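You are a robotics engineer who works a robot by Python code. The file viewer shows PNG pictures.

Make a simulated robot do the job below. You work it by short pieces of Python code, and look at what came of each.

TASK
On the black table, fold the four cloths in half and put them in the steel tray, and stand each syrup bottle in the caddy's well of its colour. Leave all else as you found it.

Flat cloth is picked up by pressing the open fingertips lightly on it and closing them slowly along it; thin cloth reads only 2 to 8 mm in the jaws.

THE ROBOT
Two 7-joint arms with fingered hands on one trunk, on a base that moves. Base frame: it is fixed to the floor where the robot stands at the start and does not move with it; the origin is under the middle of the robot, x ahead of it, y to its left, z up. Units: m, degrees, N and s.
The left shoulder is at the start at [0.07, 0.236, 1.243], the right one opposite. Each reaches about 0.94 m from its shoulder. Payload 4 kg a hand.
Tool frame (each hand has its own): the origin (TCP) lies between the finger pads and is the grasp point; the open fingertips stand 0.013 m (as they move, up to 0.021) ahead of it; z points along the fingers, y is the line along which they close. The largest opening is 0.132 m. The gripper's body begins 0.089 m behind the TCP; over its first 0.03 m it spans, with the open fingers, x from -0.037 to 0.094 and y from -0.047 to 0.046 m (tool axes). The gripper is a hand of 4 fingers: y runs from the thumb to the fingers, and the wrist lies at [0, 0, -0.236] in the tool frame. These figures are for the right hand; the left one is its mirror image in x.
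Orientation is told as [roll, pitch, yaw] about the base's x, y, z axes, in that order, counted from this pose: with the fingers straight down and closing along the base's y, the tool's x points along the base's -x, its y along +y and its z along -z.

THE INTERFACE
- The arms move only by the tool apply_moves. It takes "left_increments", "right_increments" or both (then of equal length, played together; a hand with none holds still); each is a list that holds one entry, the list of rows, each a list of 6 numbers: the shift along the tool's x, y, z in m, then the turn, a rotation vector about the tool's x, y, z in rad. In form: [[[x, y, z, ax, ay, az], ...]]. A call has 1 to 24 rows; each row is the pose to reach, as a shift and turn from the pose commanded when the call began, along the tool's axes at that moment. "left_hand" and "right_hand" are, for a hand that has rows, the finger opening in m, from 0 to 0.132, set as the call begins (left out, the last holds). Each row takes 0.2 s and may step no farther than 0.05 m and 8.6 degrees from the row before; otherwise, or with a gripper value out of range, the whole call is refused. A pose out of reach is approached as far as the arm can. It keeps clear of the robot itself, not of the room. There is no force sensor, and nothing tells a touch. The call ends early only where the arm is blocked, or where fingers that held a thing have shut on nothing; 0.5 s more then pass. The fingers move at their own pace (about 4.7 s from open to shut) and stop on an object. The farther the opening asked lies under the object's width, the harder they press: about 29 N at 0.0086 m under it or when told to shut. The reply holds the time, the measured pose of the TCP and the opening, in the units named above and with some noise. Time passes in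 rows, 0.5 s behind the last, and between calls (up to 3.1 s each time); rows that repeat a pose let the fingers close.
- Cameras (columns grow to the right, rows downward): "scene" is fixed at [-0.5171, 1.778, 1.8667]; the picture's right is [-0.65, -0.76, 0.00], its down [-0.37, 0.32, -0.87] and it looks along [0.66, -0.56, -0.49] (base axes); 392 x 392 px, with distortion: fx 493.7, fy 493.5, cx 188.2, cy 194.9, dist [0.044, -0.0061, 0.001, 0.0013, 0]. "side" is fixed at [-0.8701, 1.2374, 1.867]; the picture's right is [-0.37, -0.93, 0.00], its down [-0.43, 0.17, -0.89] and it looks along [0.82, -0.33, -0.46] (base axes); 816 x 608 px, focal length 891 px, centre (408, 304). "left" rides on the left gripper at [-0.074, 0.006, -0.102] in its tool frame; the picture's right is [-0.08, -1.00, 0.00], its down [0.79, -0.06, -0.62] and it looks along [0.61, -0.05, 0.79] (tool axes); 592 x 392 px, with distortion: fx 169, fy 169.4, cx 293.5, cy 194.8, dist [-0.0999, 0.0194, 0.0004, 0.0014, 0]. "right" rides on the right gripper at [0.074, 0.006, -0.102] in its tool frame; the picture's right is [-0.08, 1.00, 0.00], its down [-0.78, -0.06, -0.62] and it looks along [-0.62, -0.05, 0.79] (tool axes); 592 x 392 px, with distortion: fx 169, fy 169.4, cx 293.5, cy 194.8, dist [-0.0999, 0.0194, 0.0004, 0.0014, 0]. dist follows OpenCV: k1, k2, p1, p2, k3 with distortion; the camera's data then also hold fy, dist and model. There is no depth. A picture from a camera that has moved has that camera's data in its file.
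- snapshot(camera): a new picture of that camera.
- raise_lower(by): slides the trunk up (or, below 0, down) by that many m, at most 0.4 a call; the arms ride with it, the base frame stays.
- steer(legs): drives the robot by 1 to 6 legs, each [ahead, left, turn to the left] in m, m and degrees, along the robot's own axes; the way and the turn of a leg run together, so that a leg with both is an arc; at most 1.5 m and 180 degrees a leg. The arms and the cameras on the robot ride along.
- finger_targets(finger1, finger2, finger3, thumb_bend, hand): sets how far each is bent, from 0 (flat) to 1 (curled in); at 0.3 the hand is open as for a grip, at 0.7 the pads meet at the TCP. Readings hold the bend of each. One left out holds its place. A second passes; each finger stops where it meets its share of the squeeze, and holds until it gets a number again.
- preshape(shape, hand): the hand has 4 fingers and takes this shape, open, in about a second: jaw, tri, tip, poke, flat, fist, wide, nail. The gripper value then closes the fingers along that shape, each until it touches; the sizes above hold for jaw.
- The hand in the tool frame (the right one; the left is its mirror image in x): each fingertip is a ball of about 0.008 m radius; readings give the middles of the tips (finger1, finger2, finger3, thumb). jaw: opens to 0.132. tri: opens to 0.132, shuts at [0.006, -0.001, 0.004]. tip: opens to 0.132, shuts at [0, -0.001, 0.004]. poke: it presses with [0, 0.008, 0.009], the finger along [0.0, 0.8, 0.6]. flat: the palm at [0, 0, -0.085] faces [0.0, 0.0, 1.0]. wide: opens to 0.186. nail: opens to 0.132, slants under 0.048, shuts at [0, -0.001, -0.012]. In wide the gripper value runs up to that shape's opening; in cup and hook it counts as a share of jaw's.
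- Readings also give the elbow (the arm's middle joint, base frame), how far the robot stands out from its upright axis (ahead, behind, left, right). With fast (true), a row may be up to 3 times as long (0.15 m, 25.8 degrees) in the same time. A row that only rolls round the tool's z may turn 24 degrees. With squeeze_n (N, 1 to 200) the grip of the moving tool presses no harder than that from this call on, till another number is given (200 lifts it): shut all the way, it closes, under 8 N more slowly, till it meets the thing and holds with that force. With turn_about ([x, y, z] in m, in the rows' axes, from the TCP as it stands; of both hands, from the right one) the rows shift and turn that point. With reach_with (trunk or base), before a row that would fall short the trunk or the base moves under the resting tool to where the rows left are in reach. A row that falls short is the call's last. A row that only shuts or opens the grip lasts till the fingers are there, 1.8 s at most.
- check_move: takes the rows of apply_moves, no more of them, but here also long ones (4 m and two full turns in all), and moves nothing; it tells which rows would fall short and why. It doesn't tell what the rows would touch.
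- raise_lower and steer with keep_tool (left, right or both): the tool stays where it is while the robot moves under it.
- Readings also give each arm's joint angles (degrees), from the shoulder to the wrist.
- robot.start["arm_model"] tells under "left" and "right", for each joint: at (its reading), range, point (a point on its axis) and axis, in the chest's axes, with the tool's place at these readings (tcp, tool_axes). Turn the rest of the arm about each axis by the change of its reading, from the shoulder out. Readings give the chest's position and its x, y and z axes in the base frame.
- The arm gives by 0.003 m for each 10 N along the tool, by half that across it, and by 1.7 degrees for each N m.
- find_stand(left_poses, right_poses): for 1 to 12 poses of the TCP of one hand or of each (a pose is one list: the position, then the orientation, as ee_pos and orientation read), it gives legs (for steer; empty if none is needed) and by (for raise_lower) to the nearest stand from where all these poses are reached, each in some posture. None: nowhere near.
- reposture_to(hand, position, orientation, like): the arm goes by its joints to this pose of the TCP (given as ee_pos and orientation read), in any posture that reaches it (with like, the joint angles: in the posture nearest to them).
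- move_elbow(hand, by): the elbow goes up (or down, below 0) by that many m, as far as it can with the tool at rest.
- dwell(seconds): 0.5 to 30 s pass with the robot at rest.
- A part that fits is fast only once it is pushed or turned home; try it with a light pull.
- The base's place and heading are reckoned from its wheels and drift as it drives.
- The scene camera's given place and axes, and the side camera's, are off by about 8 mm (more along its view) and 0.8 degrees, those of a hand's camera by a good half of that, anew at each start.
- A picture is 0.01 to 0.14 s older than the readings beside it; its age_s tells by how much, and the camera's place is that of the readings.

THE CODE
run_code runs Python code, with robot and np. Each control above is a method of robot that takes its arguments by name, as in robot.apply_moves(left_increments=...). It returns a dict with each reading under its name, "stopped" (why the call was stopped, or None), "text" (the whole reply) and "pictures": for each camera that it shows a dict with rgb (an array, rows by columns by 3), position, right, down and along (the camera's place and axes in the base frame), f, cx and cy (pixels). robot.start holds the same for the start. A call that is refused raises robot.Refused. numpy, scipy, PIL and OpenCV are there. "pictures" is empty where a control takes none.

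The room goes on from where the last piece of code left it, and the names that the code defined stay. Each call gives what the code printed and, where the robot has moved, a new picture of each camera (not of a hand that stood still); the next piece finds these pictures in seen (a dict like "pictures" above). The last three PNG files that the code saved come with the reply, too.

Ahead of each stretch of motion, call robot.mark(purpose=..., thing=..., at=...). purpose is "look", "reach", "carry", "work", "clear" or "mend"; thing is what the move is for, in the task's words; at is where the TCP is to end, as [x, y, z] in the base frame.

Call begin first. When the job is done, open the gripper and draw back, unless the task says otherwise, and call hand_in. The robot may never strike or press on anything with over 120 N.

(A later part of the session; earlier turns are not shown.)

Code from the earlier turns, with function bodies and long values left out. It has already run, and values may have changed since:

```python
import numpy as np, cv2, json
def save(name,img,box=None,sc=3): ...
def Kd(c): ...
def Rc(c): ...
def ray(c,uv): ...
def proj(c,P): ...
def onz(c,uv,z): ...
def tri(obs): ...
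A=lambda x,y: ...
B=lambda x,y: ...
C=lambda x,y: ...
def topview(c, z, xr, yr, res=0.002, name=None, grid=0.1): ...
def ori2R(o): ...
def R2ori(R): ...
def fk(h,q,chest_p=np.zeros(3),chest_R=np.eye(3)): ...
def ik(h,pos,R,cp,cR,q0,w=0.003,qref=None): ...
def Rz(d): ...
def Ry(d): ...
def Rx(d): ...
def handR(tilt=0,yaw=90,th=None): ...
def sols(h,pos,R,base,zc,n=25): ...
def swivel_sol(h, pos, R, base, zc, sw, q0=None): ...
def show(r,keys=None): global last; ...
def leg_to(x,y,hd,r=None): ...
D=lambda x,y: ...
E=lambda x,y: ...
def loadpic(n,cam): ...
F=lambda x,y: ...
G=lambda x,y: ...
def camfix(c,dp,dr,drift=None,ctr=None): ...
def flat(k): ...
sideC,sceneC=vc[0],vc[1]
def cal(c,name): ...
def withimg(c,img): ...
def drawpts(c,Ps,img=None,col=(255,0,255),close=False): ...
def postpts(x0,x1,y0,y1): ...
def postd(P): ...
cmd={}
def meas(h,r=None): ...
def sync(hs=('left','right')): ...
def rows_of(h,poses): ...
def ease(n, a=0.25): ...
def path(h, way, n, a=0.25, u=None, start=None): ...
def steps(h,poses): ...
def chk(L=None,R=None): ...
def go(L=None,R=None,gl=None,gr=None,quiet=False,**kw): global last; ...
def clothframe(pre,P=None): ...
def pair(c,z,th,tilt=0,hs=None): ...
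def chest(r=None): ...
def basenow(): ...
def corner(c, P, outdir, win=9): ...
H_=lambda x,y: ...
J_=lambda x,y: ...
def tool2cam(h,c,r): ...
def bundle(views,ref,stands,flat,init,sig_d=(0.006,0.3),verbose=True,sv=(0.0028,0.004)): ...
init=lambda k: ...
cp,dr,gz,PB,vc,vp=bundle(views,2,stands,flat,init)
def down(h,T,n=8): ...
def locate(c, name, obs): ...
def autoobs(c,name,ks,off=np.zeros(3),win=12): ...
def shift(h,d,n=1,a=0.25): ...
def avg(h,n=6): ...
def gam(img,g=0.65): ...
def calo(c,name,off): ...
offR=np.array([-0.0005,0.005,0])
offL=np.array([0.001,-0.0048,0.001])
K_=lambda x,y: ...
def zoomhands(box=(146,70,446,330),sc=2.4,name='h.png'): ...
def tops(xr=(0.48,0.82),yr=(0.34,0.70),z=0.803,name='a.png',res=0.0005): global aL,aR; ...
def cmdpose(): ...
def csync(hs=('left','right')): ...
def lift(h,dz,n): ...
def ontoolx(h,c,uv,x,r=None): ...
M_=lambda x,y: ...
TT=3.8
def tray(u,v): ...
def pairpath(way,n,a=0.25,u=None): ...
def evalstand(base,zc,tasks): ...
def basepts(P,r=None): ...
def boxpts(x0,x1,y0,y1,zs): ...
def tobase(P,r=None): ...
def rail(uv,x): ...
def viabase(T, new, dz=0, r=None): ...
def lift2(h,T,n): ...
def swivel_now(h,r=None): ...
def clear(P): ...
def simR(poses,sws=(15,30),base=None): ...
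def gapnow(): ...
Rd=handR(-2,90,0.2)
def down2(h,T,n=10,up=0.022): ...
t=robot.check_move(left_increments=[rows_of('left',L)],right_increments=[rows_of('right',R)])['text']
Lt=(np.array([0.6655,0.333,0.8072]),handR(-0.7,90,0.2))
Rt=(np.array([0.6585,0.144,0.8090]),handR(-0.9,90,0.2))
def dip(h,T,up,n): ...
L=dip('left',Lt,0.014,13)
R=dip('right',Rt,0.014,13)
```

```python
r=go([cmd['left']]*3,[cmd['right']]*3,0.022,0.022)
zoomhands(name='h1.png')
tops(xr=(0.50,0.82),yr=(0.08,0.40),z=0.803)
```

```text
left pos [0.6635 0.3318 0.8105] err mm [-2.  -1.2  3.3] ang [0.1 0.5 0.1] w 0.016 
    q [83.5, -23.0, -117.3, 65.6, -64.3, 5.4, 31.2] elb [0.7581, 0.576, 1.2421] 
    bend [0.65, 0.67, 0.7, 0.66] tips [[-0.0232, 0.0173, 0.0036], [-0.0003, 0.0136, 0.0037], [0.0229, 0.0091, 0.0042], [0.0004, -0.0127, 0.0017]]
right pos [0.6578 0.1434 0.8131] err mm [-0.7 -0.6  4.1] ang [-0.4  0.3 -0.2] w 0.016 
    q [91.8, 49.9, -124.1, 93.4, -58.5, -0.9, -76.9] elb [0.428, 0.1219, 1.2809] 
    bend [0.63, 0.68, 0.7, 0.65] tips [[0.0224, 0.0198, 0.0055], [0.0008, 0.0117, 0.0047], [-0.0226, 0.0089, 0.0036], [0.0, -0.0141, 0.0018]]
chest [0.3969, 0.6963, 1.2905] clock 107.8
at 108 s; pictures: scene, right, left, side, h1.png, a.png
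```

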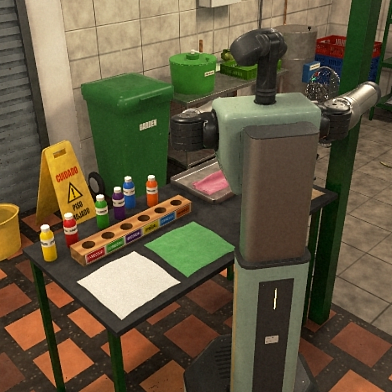

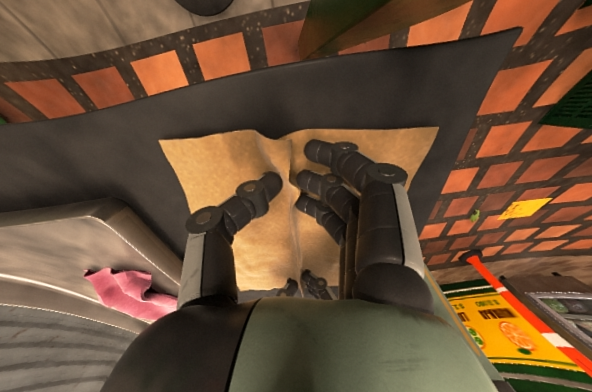

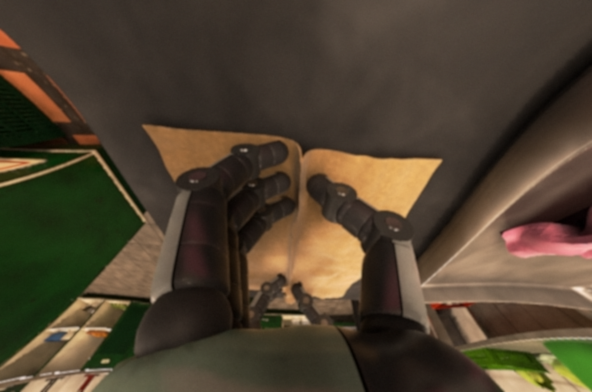

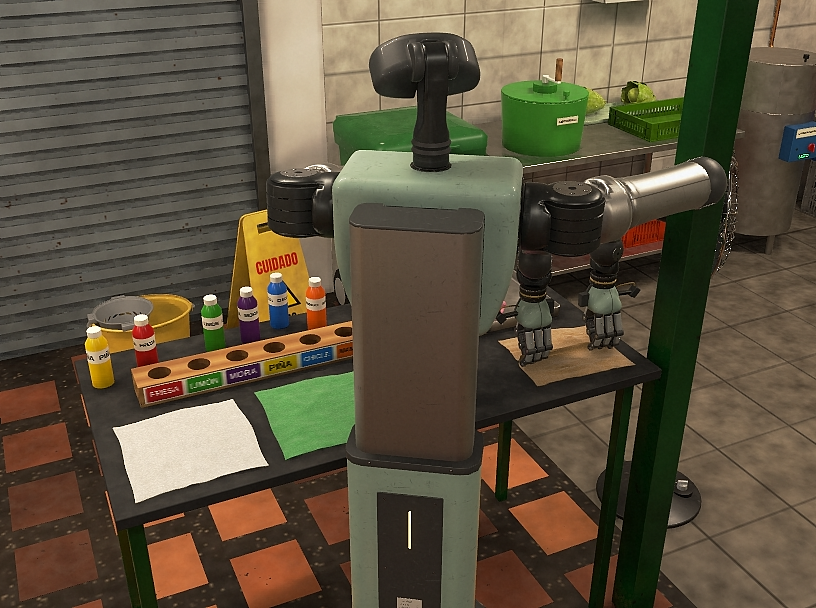

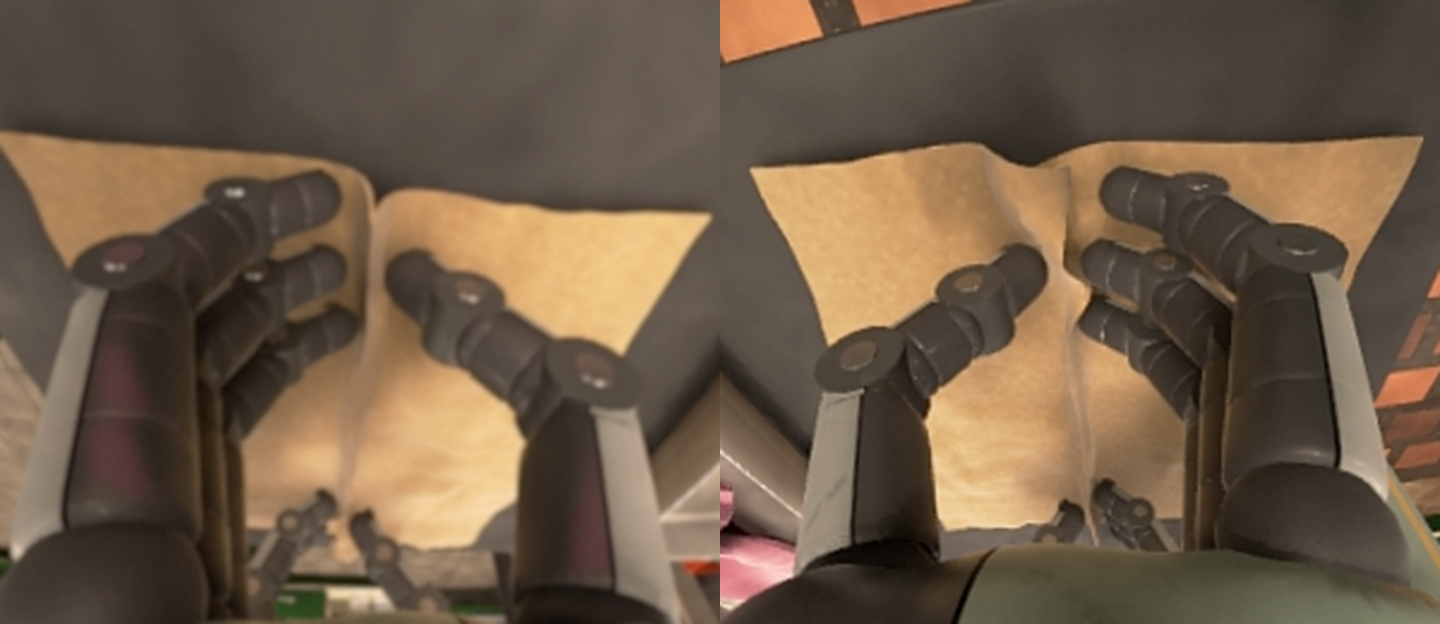

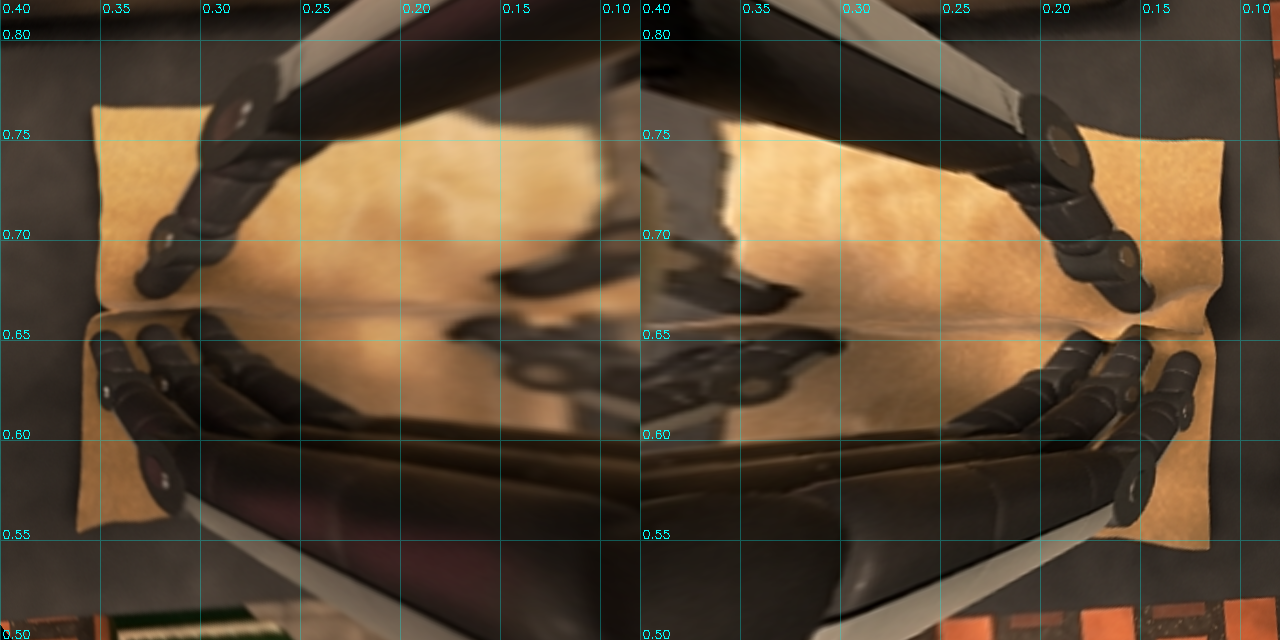

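```python
robot.mark(purpose='work',thing='tan cloth',at=[0.663,0.245,0.87])
L=path('left',[(cmd['left'][0]+[0,0,0.003],cmd['left'][1])],2);L+=[L[-1]]*4
R=path('right',[(cmd['right'][0]+[0,0,0.003],cmd['right'][1])],2);R+=[R[-1]]*4
r=go(L,R,0.0,0.0,squeeze_n=7)
zoomhands(name='h0.png')
HS=0.095
Lp,Rp=pair((0.663,0.245),0.87,-1.5)
r=go(lift2('left',Lp,8),lift2('right',Rp,8))
print('gap',gapnow())
zoomhands(name='h1.png')
save('c.png',avg('side',2)['rgb'],(470,260,670,420),5)
```

```text
left pos [0.6635 0.3325 0.8112] err mm [-2.  -0.5  1. ] ang [0.1 0.4 0.1] w 0.0089 
    q [83.7, -22.8, -117.1, 66.2, -64.4, 5.2, 31.5] elb [0.7601, 0.5772, 1.2431] 
    bend [0.66, 0.69, 0.71, 0.68] tips [[-0.0226, 0.0145, 0.0051], [0.0, 0.0095, 0.0036], [0.0234, 0.006, 0.0041], [-0.0001, -0.0094, 0.0014]]
right pos [0.6568 0.1433 0.8139] err mm [-1.7 -0.7  1.9] ang [-0.3  0.3 -0.2] w 0.0127 
    q [92.0, 50.1, -124.0, 93.7, -58.7, -0.9, -76.9] elb [0.4259, 0.122, 1.282] 
    bend [0.64, 0.7, 0.71, 0.67] tips [[0.0229, 0.0188, 0.0044], [0.0003, 0.01, 0.0046], [-0.0236, 0.0068, 0.0034], [0.0004, -0.0108, 0.0011]]
chest [0.397, 0.695, 1.2905] clock 109.6
left pos [0.6655 0.3392 0.8695] err mm [ 0.  -0.8 -0.5] ang [-0.  -0.3 -0.2] w 0.0042 
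    q [90.3, -19.8, -111.2, 75.3, -69.4, 5.1, 34.3] elb [0.777, 0.5851, 1.2809] 
    bend [0.7, 0.69, 0.72, 0.69] tips [[-0.0232, 0.0078, 0.0047], [-0.0001, 0.0097, 0.005], [0.0236, 0.0032, 0.0039], [-0.0002, -0.008, 0.0012]]
right pos [0.6607 0.1492 0.8694] err mm [ 0.2 -0.8 -0.6] ang [ 0.1 -0.4 -0.1] w 0.0038 
    q [98.0, 54.1, -121.1, 100.4, -64.5, 0.0, -73.2] elb [0.4029, 0.1169, 1.306] 
    bend [0.7, 0.7, 0.72, 0.69] tips [[0.0231, 0.0082, 0.0045], [0.0003, 0.0077, 0.0051], [-0.0231, 0.0035, 0.004], [0.0001, -0.0088, 0.0019]]
chest [0.3989, 0.6941, 1.2905] clock 111.7
gap 0.03740807470680775
at 112 s; pictures: scene, right, left, side, h0.png, h1.png, c.png
```

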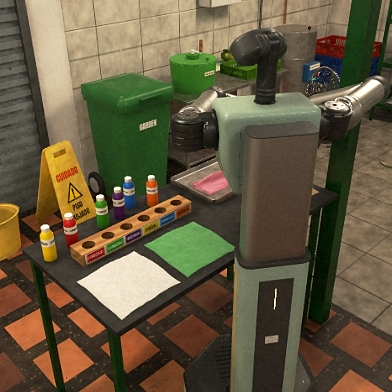

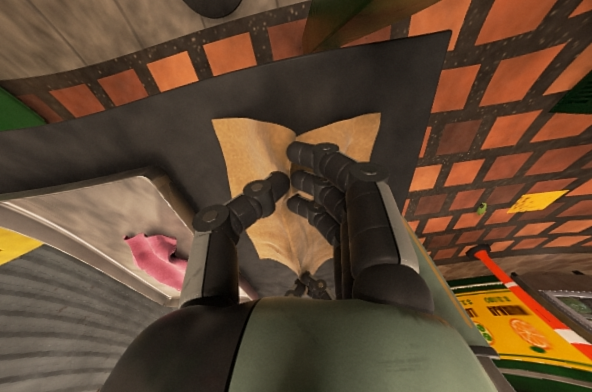

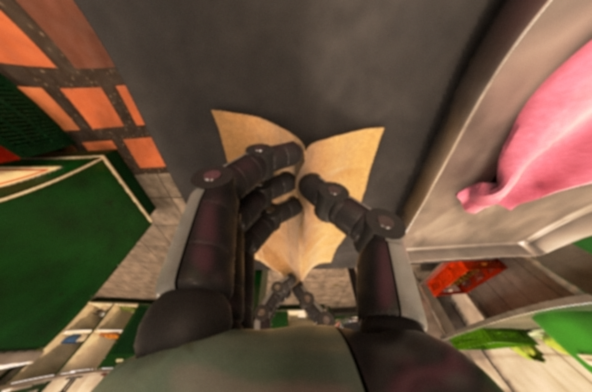

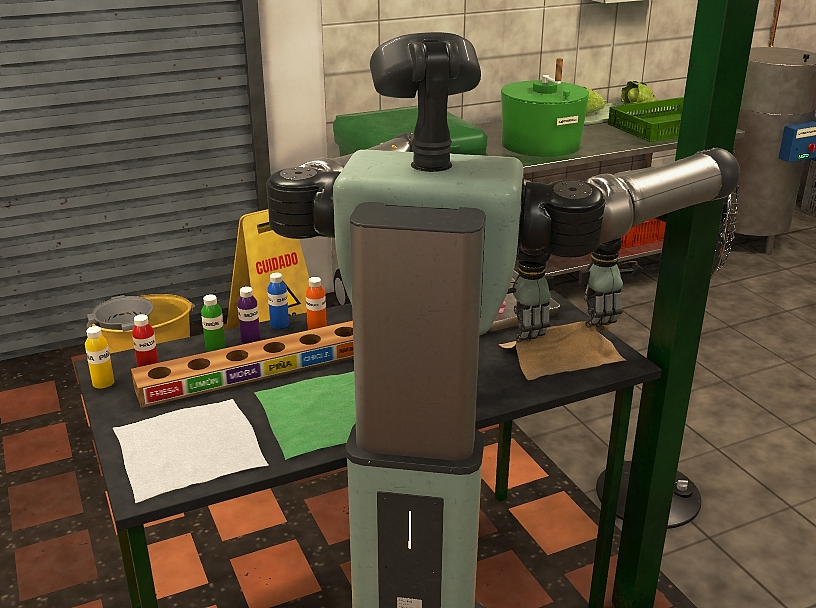

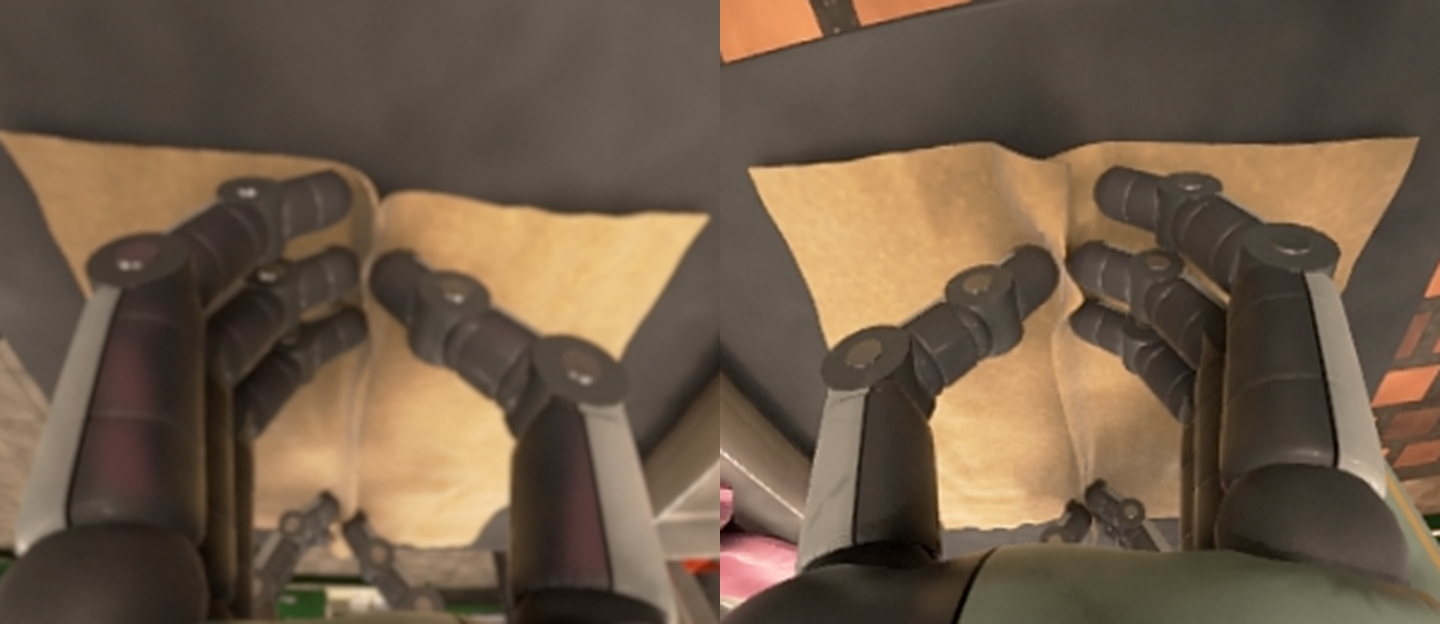

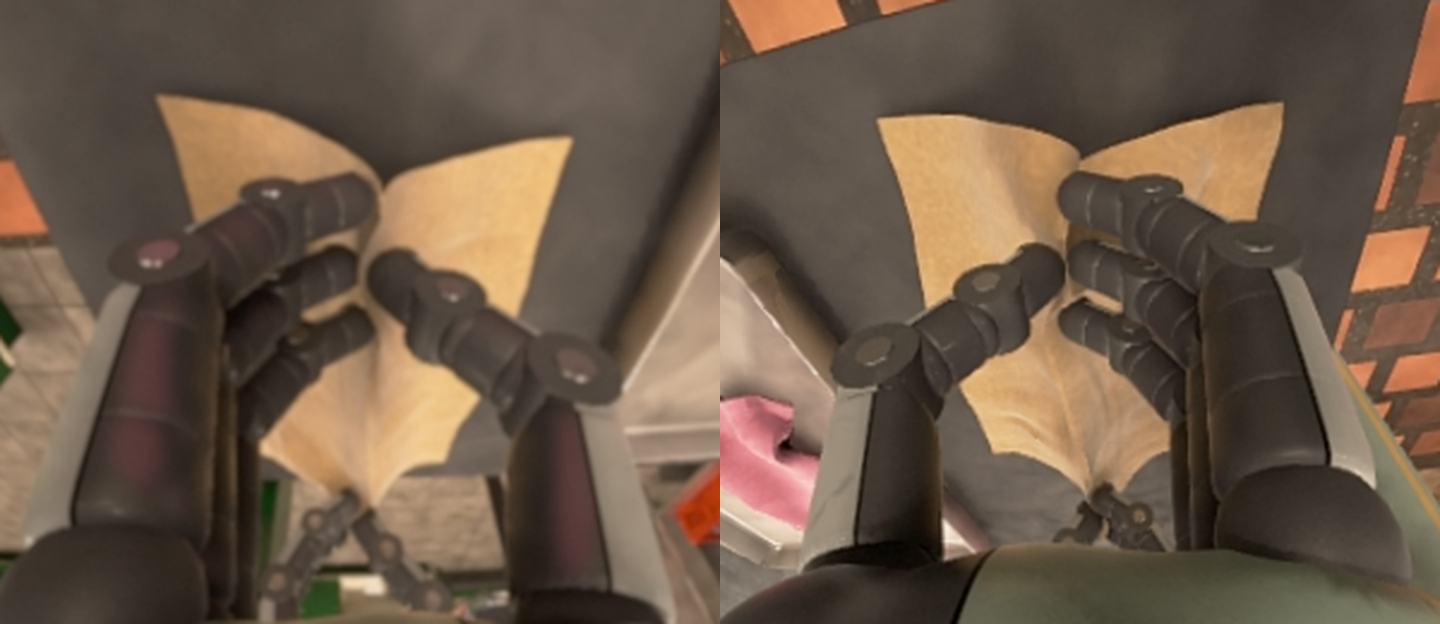

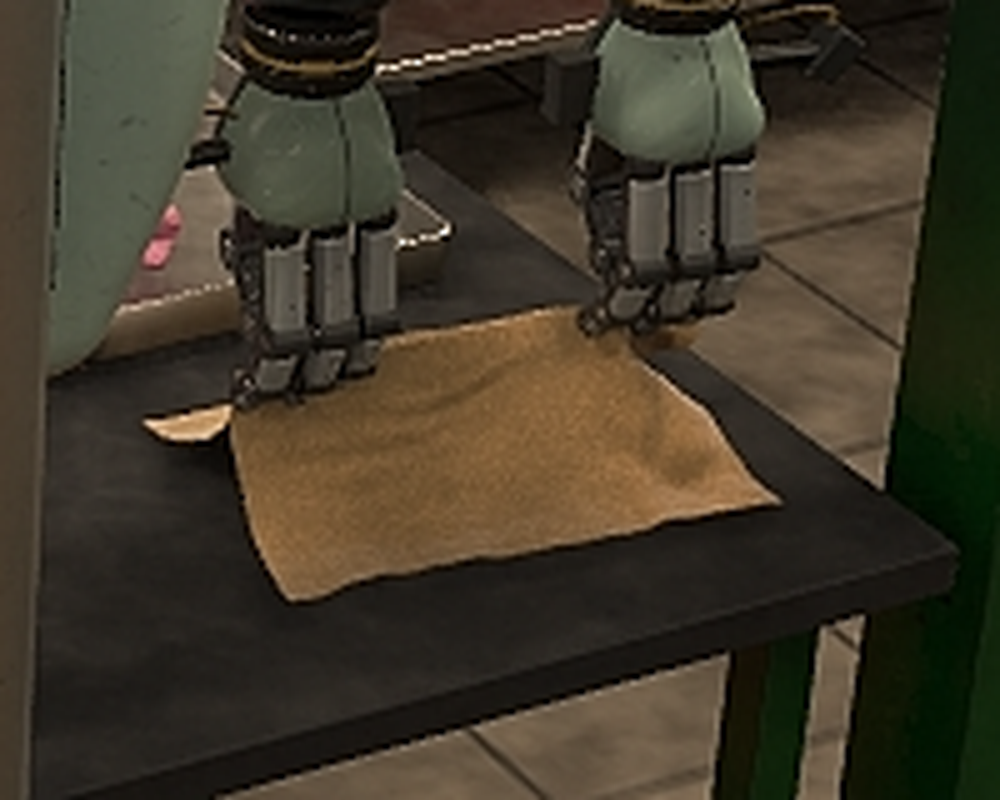

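```python
robot.mark(purpose='carry',thing='tan cloth',at=[1.03,0.39,0.935])
V0=0.025
L,R=pairpath([((0.668,0.29),0.94,-1,0),((0.75,0.38),0.975,1,5),(tray(-0.05,V0+0.01),0.97,TT,18),(tray(0.08,V0),0.935,TT,33)],22,a=0.2)
simR(R[3::3])
t=robot.check_move(left_increments=[rows_of('left',L)],right_increments=[rows_of('right',R)])['text'];print(t[:300],steps('left',L))
```

```text
[0.664 0.182 0.927]  | sw15 gap 0.050 elb [0.4  0.11 1.32] e0.000 | sw30 gap 0.057 elb [0.42 0.13 1.38] e0.000
[0.694 0.242 0.963]  | sw15 gap 0.059 elb [0.43 0.12 1.34] e0.000 | sw30 gap 0.068 elb [0.45 0.14 1.4 ] e0.000
[0.761 0.287 0.975]  | sw15 gap 0.052 elb [0.49 0.15 1.35] e0.000 | sw30 gap 0.070 elb [0.5  0.17 1.41] e0.000
[0.842 0.295 0.973]  | sw15 gap 0.065 elb [0.53 0.17 1.34] e0.000 | sw30 gap 0.084 elb [0.53 0.18 1.39] e0.000
[0.926 0.297 0.968]  | sw15 gap 0.088 elb [0.56 0.19 1.32] e0.000 | sw30 gap 0.104 elb [0.57 0.2  1.37] e0.000
[1.001 0.296 0.948]  | sw15 gap 0.110 elb [0.59 0.21 1.29] e0.000 | sw30 gap 0.123 elb [0.6  0.22 1.33] e0.000
[1.036 0.295 0.935]  | sw15 gap 0.125 elb [0.6  0.22 1.28] e0.000 | sw30 gap 0.136 elb [0.61 0.24 1.31] e0.000
every row is in reach
left fingertips at the last pose, as now bent (base frame): [[1.017, 0.507, 0.926], [1.018, 0.484, 0.925], [1.024, 0.461, 0.929], [1.031, 0.485, 0.937]]
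right fingertips at the last pose, as now bent (base frame): [[1.032, 0.271, 0.929], [1.031, 0.294, 0.928], [1.033, 0.318, 0. (np.float64(0.0308), np.float64(2.96))
at 112 s; pictures: scene, side
```

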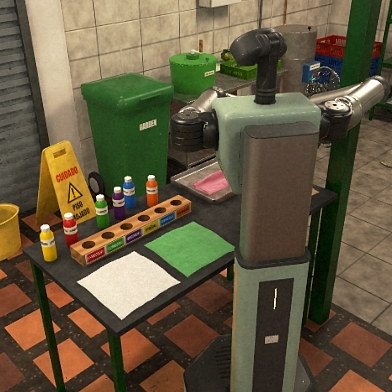

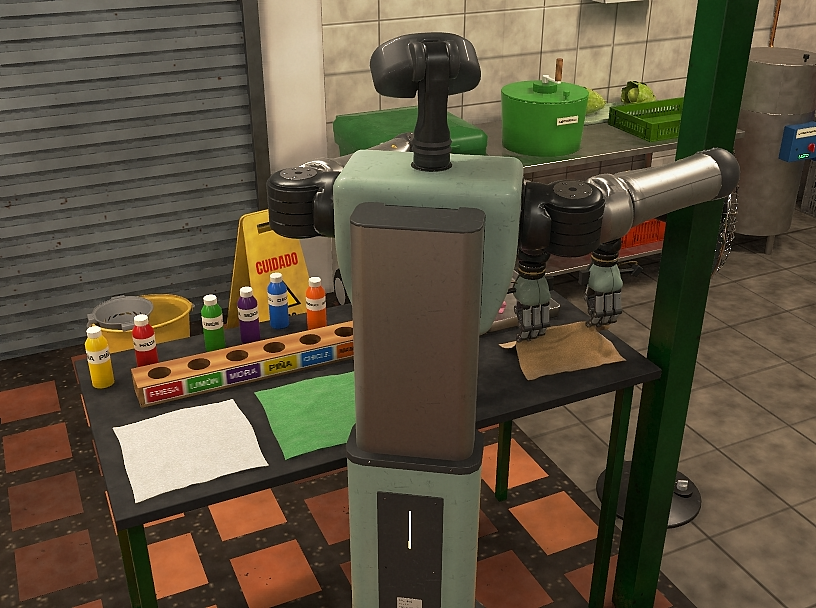

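```python
r=go(L,R)
print('gap',gapnow(),swivel_now('right'))
zoomhands(name='h1.png',box=(146,60,446,320))
save('c.png',avg('scene',2)['rgb'],(160,115,270,215),8)
L,R=pairpath([(tray(0.075,V0),0.905,TT,36),(tray(0.045,V0),0.872,TT,38),(tray(0.01,V0),0.854,TT,40),(tray(-0.018,V0),0.848,TT,40)],14,a=0.15)
simR(R[4::3]+[pair(tray(-0.05,V0+0.01),0.90,TT,30)[1]])
```

```text
left pos [1.0236 0.485  0.9343] err mm [ 0.6  0.1 -0.7] ang [ 0.1 -0.2  0.2] w 0.0042 
    q [104.8, 5.3, -129.1, 87.2, -67.3, -13.9, 25.7] elb [0.874, 0.7048, 1.3607] 
    bend [0.7, 0.69, 0.72, 0.69] tips [[-0.0232, 0.0078, 0.0047], [-0.0001, 0.0097, 0.005], [0.0236, 0.0032, 0.0039], [-0.0002, -0.008, 0.0012]]
right pos [1.0354 0.2949 0.9363] err mm [-0.2 -0.4  1.3] ang [ 0.1 -0.4 -0. ] w 0.0 
    q [91.2, 17.5, -110.8, 68.2, -39.5, -2.8, -70.1] elb [0.5969, 0.2239, 1.2869] 
    bend [0.71, 0.69, 0.73, 0.69] tips [[0.0229, 0.0055, 0.0037], [-0.0001, 0.0081, 0.0063], [-0.0232, 0.0, 0.004], [-0.0004, -0.0072, 0.0017]]
chest [0.4011, 0.6955, 1.2907] clock 117.2
gap 0.12041043376079877 18.263448967846756
[1.022 0.294 0.89 ]  | sw15 gap 0.108 elb [0.58 0.21 1.24] e0.000 | sw30 gap 0.120 elb [0.6  0.22 1.28] e0.000
[0.994 0.293 0.868]  | sw15 gap 0.090 elb [0.56 0.19 1.23] e0.000 | sw30 gap 0.101 elb [0.58 0.2  1.27] e0.000
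[0.963 0.29  0.853]  | sw15 gap 0.072 elb [0.53 0.17 1.22] e0.000 | sw30 gap 0.082 elb [0.55 0.18 1.26] e0.000
[0.938 0.289 0.848]  | sw15 gap 0.061 elb [0.51 0.16 1.22] e0.000 | sw30 gap 0.070 elb [0.54 0.17 1.26] e0.000
[0.905 0.297 0.9  ]  | sw15 gap 0.057 elb [0.52 0.16 1.27] e0.000 | sw30 gap 0.071 elb [0.54 0.17 1.32] e0.000
at 118 s; pictures: scene, right, left, side, h1.png, c.png
```

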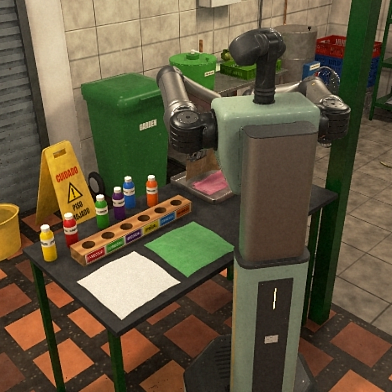

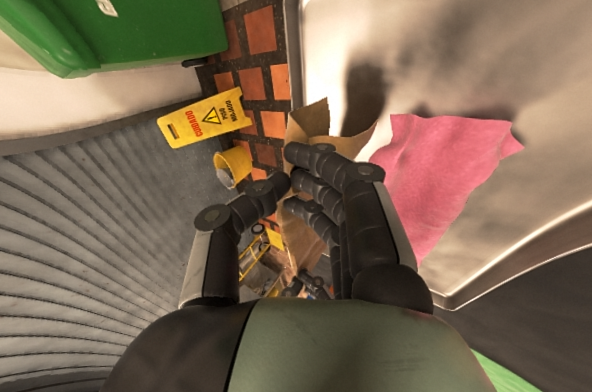

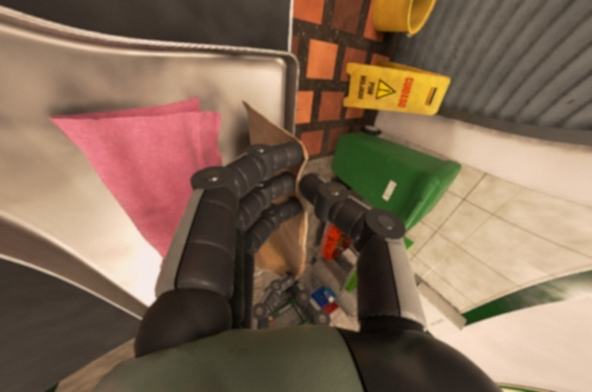

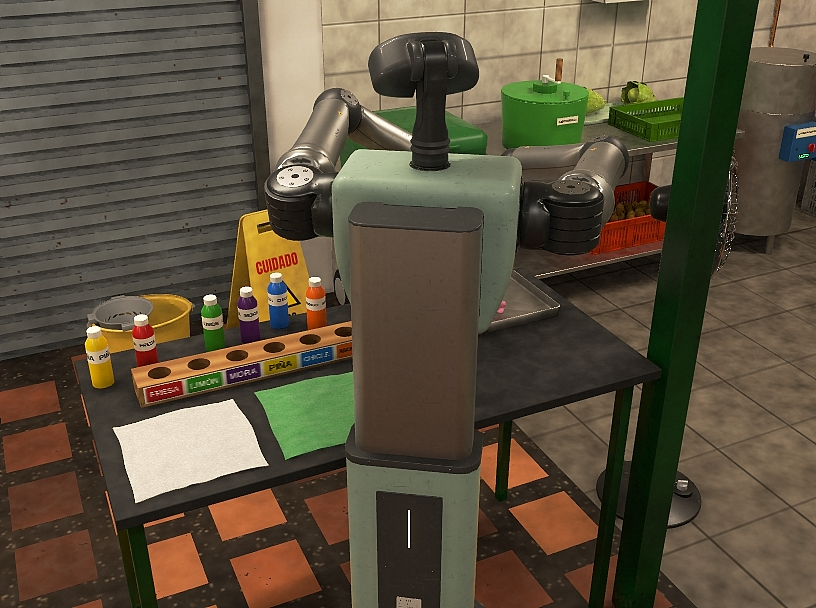

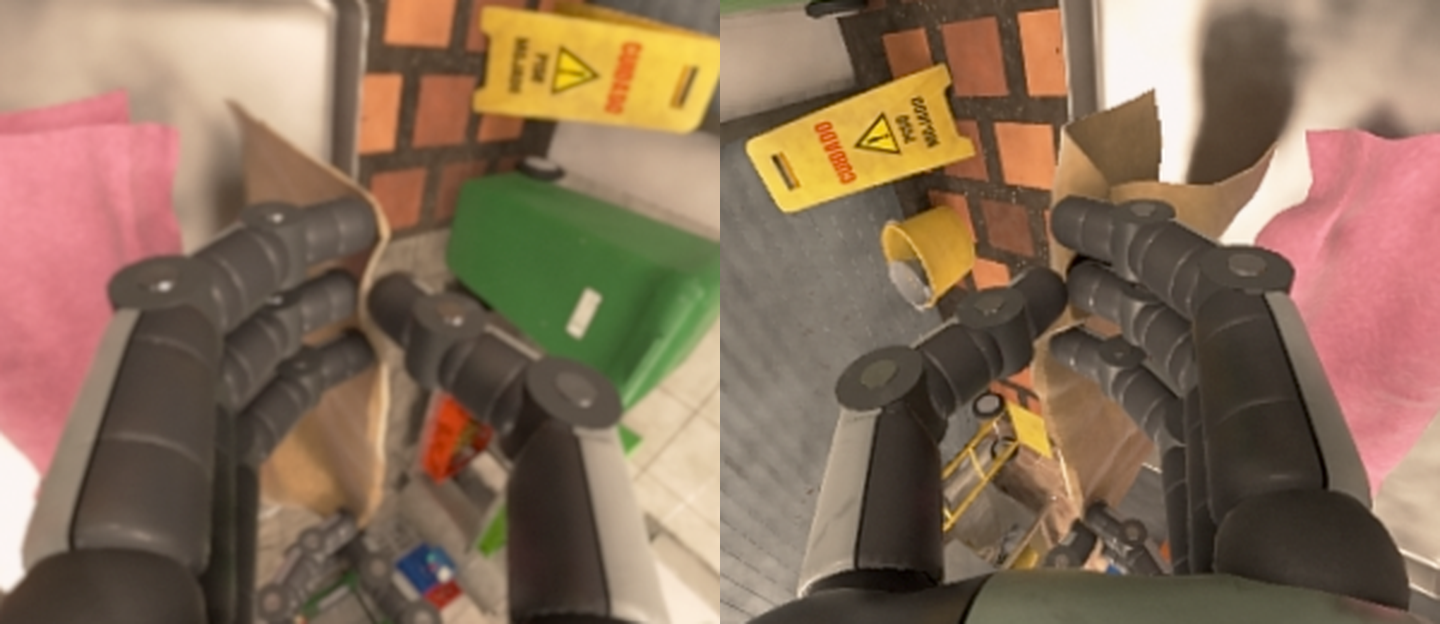

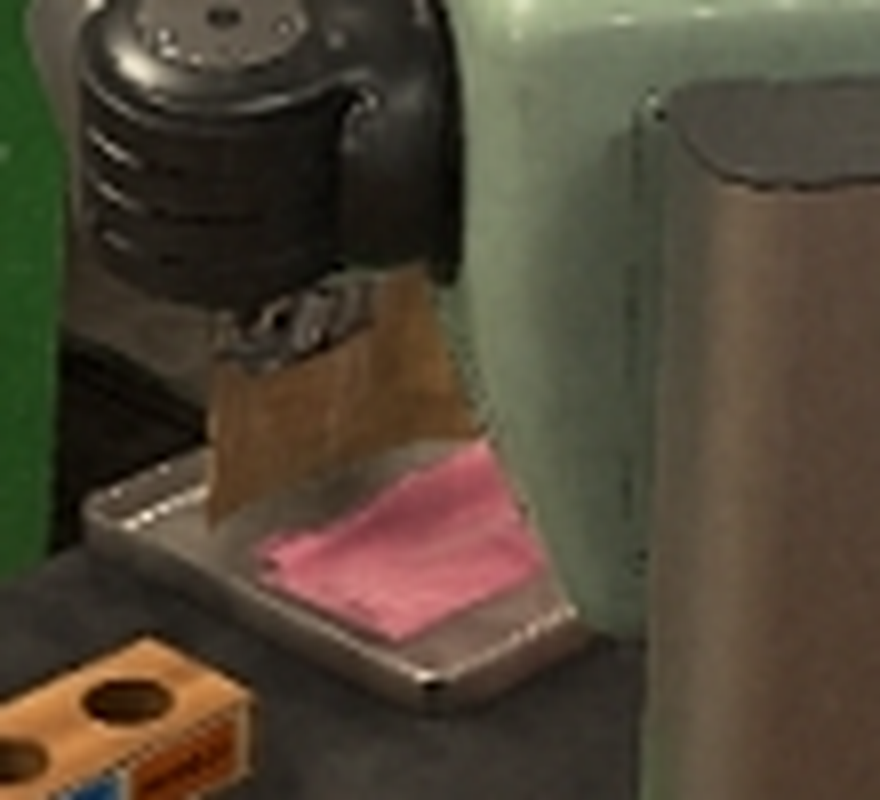

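```python
aL=avg('left',2);aR=avg('right',2)
cL_=calo(aL,'left',offL);cR_=calo(aR,'right',offR)
def ony(c,uv,y):
    o,v=ray(c,uv);return o+v*(y-o[1])/v[1]
N_=lambda x,y:(146+(x%720)/2.4-.5,60+y/2.4-.5)
print('left corner',tri([(cL_,N_(226,100)),(sceneC,(160+210/8-.5,115+528/8-.5))]))
for z in(0.815,0.825,0.84): print(z,'near R',onz(cR_,N_(1275,142),z),'far R',onz(cR_,N_(1155,90),z))
print(tray(0.137,0.15),tray(0.137,-0.1))
```

```text
left corner (array([1.0194, 0.515 , 0.8195]), np.float64(0.0020379216834529586))
0.815 near R [1.0014 0.2768 0.815 ] far R [1.0618 0.2615 0.815 ]
0.825 near R [1.0001 0.2742 0.825 ] far R [1.0575 0.2596 0.825 ]
0.84 near R [0.9981 0.2703 0.84  ] far R [1.0511 0.2569 0.84  ]
[1.0779 0.5186] [1.0945 0.2691]
at 118 s; pictures: none, as the robot has not moved
```

```python
La,Ra=pairpath([(tray(0.14,V0),0.955,TT,42),(tray(0.19,V0),0.945,TT,46),(tray(0.188,V0),0.917,TT,46)],10,a=0.2)
chk(La,Ra)
topview(vc[4],0.80,(0.95,1.25),(0.1,0.7),0.0005,'a.png',0.05)
topview(calo(aL,'left',offL),0.80,(0.95,1.25),(0.3,0.8),0.0005,'b.png',0.05)
```

```text
left 10 (np.float64(0.0217), np.float64(2.4))
right 10 (np.float64(0.0217), np.float64(2.4))
every row is in reach
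left fingertips at the last pose, as now bent (base frame): [[1.127, 0.514, 0.908], [1.128, 0.491, 0.906], [1.133, 0.469, 0.911], [1.138, 0.492, 0.921]]
right fingertips at the last pose, as now bent (base frame): [[1.143, 0.279, 0.912], [1.142, 0.302, 0.909], [1.144, 0.325, 0.916], [1.15, 0.302, 0.923]]
at 118 s; pictures: scene, side, a.png, b.png
```

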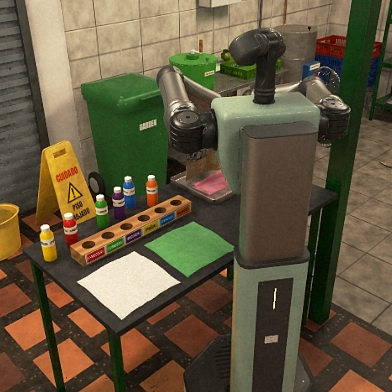

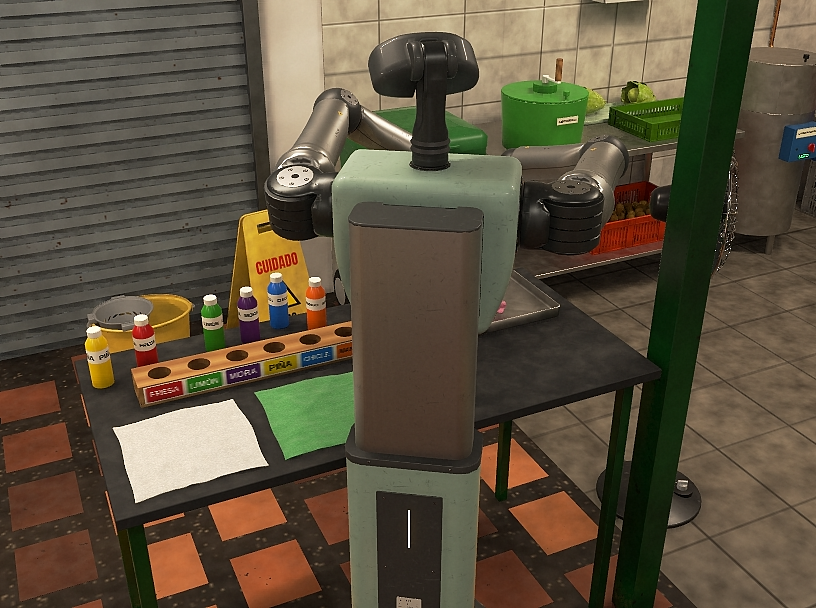

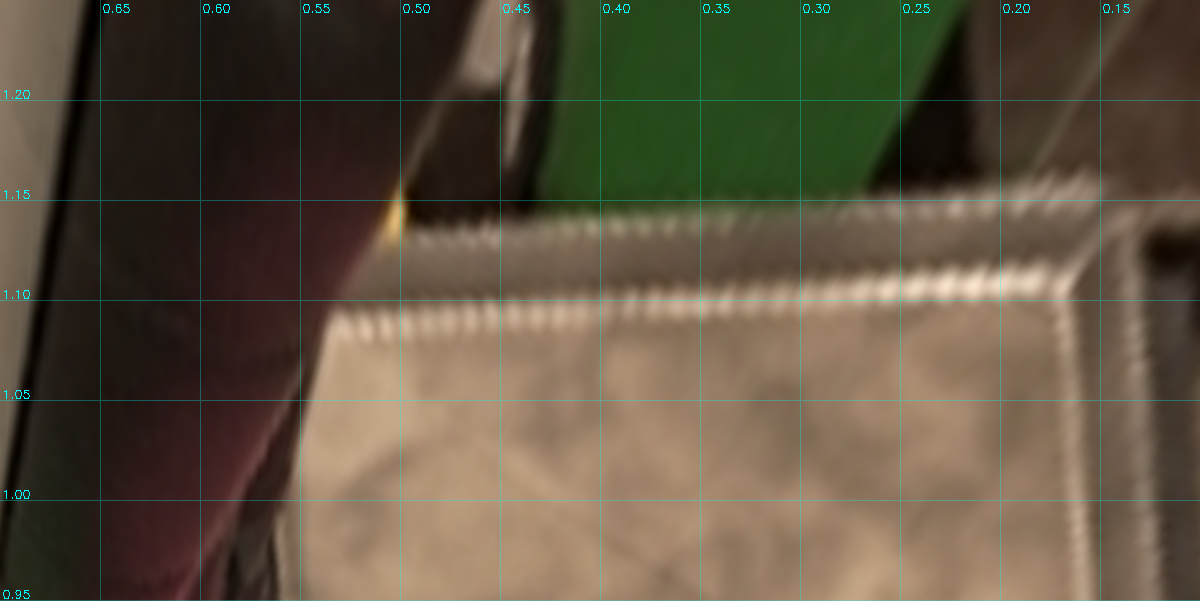

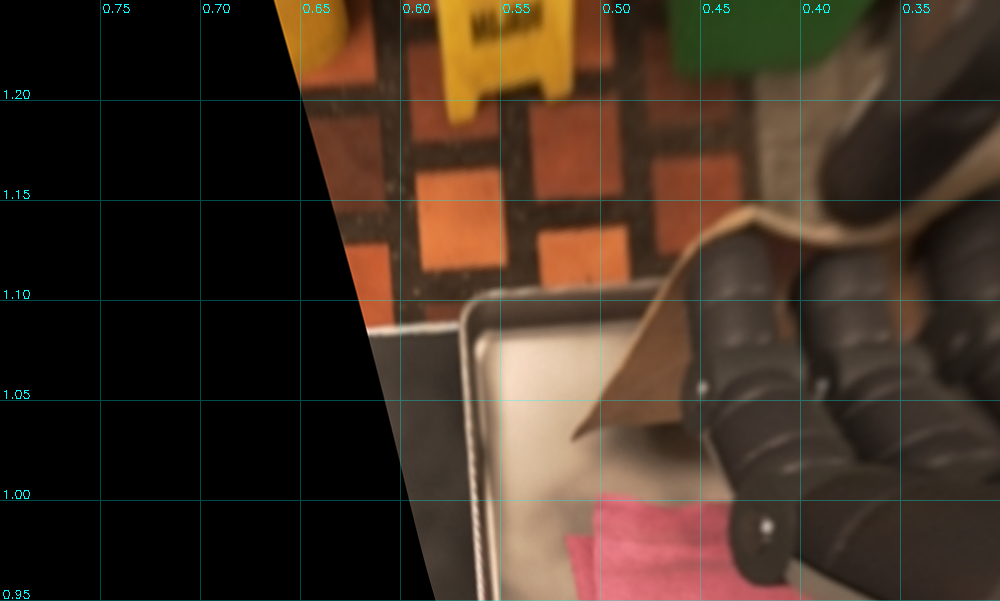

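```python
robot.mark(purpose='carry',thing='tan cloth',at=[0.94,0.384,0.848])
La,Ra=pairpath([(tray(0.135,V0),0.957,TT,42),(tray(0.188,V0),0.945,TT,46),(tray(0.182,V0),0.91,TT,46),(tray(0.11,V0),0.898,TT,44)],16,a=0.15)
t=robot.check_move(left_increments=[rows_of('left',La)],right_increments=[rows_of('right',Ra)])['text'];print(t[:100])
if t.startswith('every'):
    r=go(La,Ra)
    zoomhands(name='h1.png',box=(146,60,446,320))
    save('c.png',avg('scene',2)['rgb'],(150,115,260,215),8)
```

```text
every row is in reach
left fingertips at the last pose, as now bent (base frame): [[1.049, 0.509, 0.
left pos [1.0536 0.4869 0.8971] err mm [ 0.6  0.  -0.9] ang [-0.2 -0.1  0.1] w 0.0038 
    q [92.8, 5.8, -123.8, 79.9, -73.1, -33.4, 23.3] elb [0.881, 0.7031, 1.2899] 
    bend [0.7, 0.69, 0.72, 0.69] tips [[-0.0232, 0.0078, 0.0047], [-0.0001, 0.0097, 0.005], [0.0236, 0.0032, 0.0039], [-0.0002, -0.008, 0.0012]]
right pos [1.0652 0.2969 0.8994] err mm [-0.4 -0.4  1.4] ang [ 0.1 -0.1 -0.1] w 0.0 
    q [83.4, 18.0, -111.1, 65.7, -23.6, -8.6, -76.0] elb [0.5911, 0.2241, 1.24] 
    bend [0.71, 0.69, 0.73, 0.69] tips [[0.0229, 0.0055, 0.0037], [-0.0002, 0.0092, 0.0062], [-0.0232, 0.0, 0.004], [-0.0004, -0.0072, 0.0017]]
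chest [0.4013, 0.6955, 1.2899] clock 121.3
at 121 s; pictures: scene, right, left, side, h1.png, c.png
```

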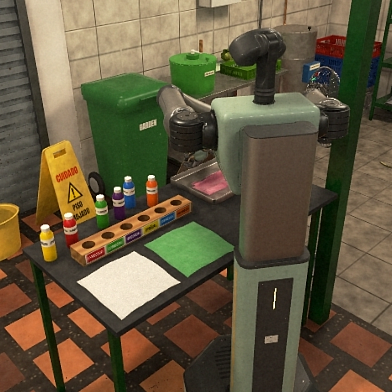

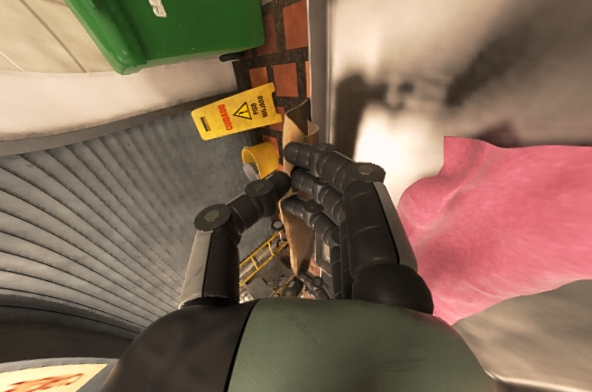

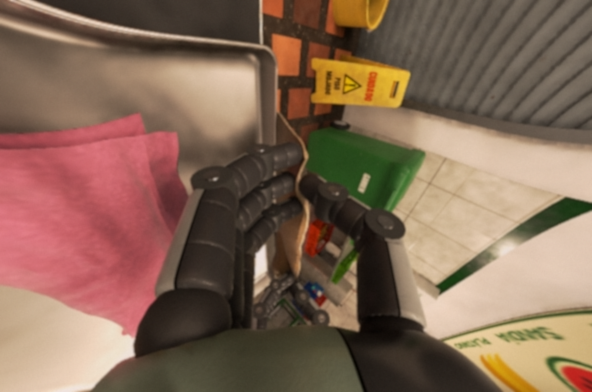

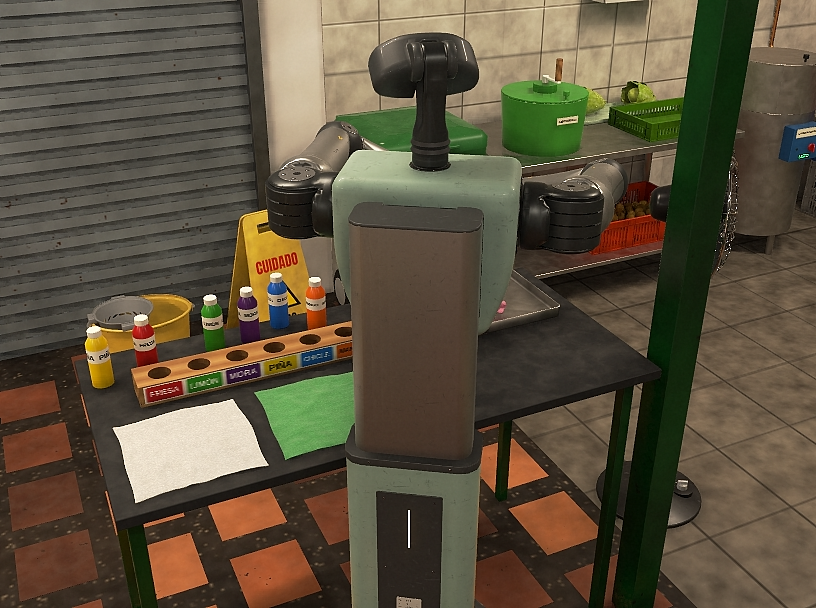

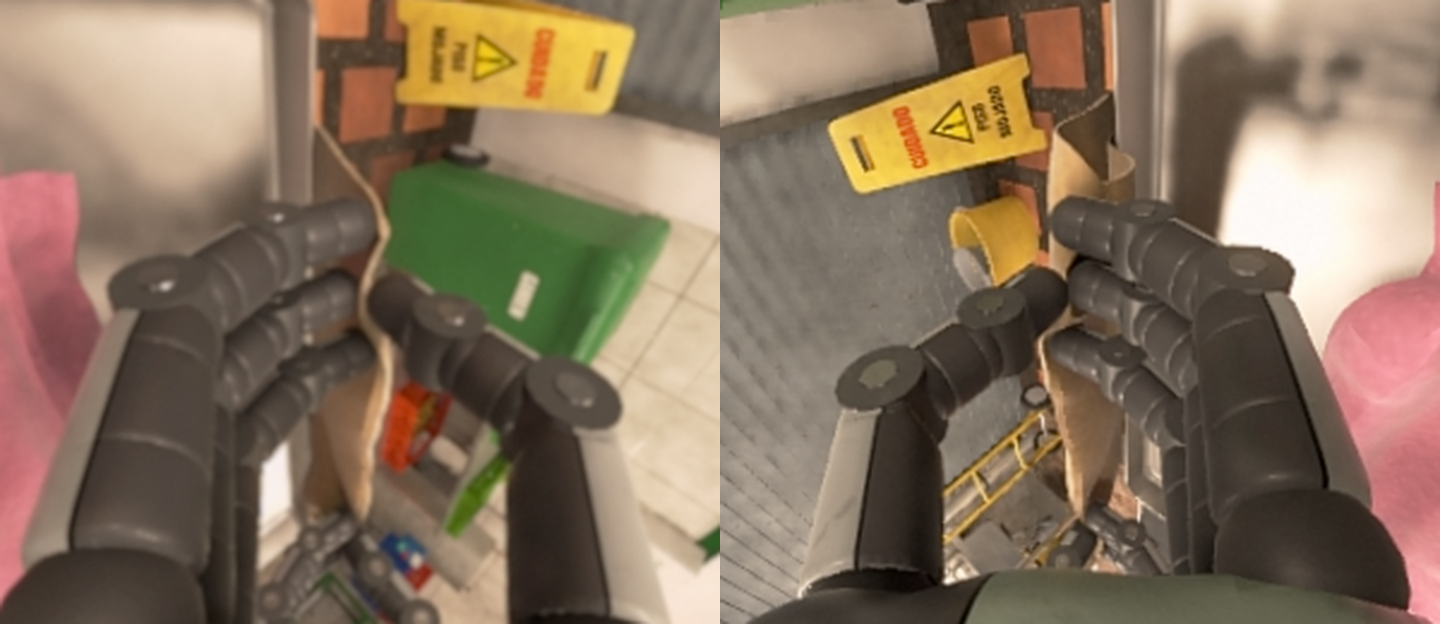

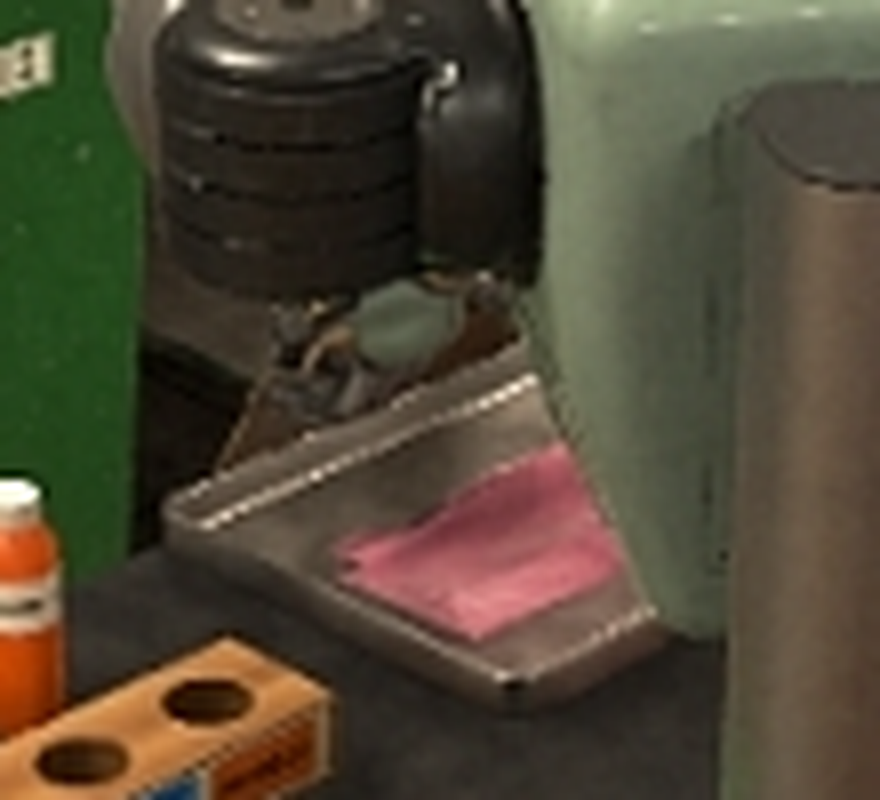

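```python
L,R=pairpath([(tray(0.05,V0),0.878,TT,42),(tray(0.012,V0),0.859,TT,41),(tray(-0.012,V0),0.851,TT,40)],11,a=0.15)
r=go(L,R)
print('gap',gapnow())
zoomhands(name='h1.png',box=(146,60,446,320))
save('c.png',avg('scene',2)['rgb'],(150,125,260,215),8)
```

```text
left pos [0.9315 0.4779 0.85  ] err mm [ 0.3 -0.9 -1. ] ang [-0.1 -0.1  0.1] w 0.0038 
    q [90.9, -5.6, -128.8, 87.7, -77.7, -28.9, 44.0] elb [0.8429, 0.6469, 1.277] 
    bend [0.7, 0.69, 0.72, 0.69] tips [[-0.0232, 0.0078, 0.0047], [-0.0001, 0.0097, 0.005], [0.0219, 0.0018, 0.0038], [-0.0002, -0.008, 0.0012]]
right pos [0.9437 0.2885 0.8515] err mm [-0.1 -0.7  0.5] ang [ 0.1 -0.5  0.1] w 0.0 
    q [82.8, 33.0, -116.5, 88.6, -19.9, -18.2, -76.6] elb [0.5193, 0.1661, 1.2389] 
    bend [0.71, 0.69, 0.73, 0.69] tips [[0.0229, 0.0055, 0.0037], [-0.0002, 0.0092, 0.0062], [-0.0232, 0.0, 0.004], [-0.0004, -0.0072, 0.0017]]
chest [0.4004, 0.6953, 1.2907] clock 124.1
gap 0.061996299078789036
at 124 s; pictures: scene, right, left, side, h1.png, c.png
```

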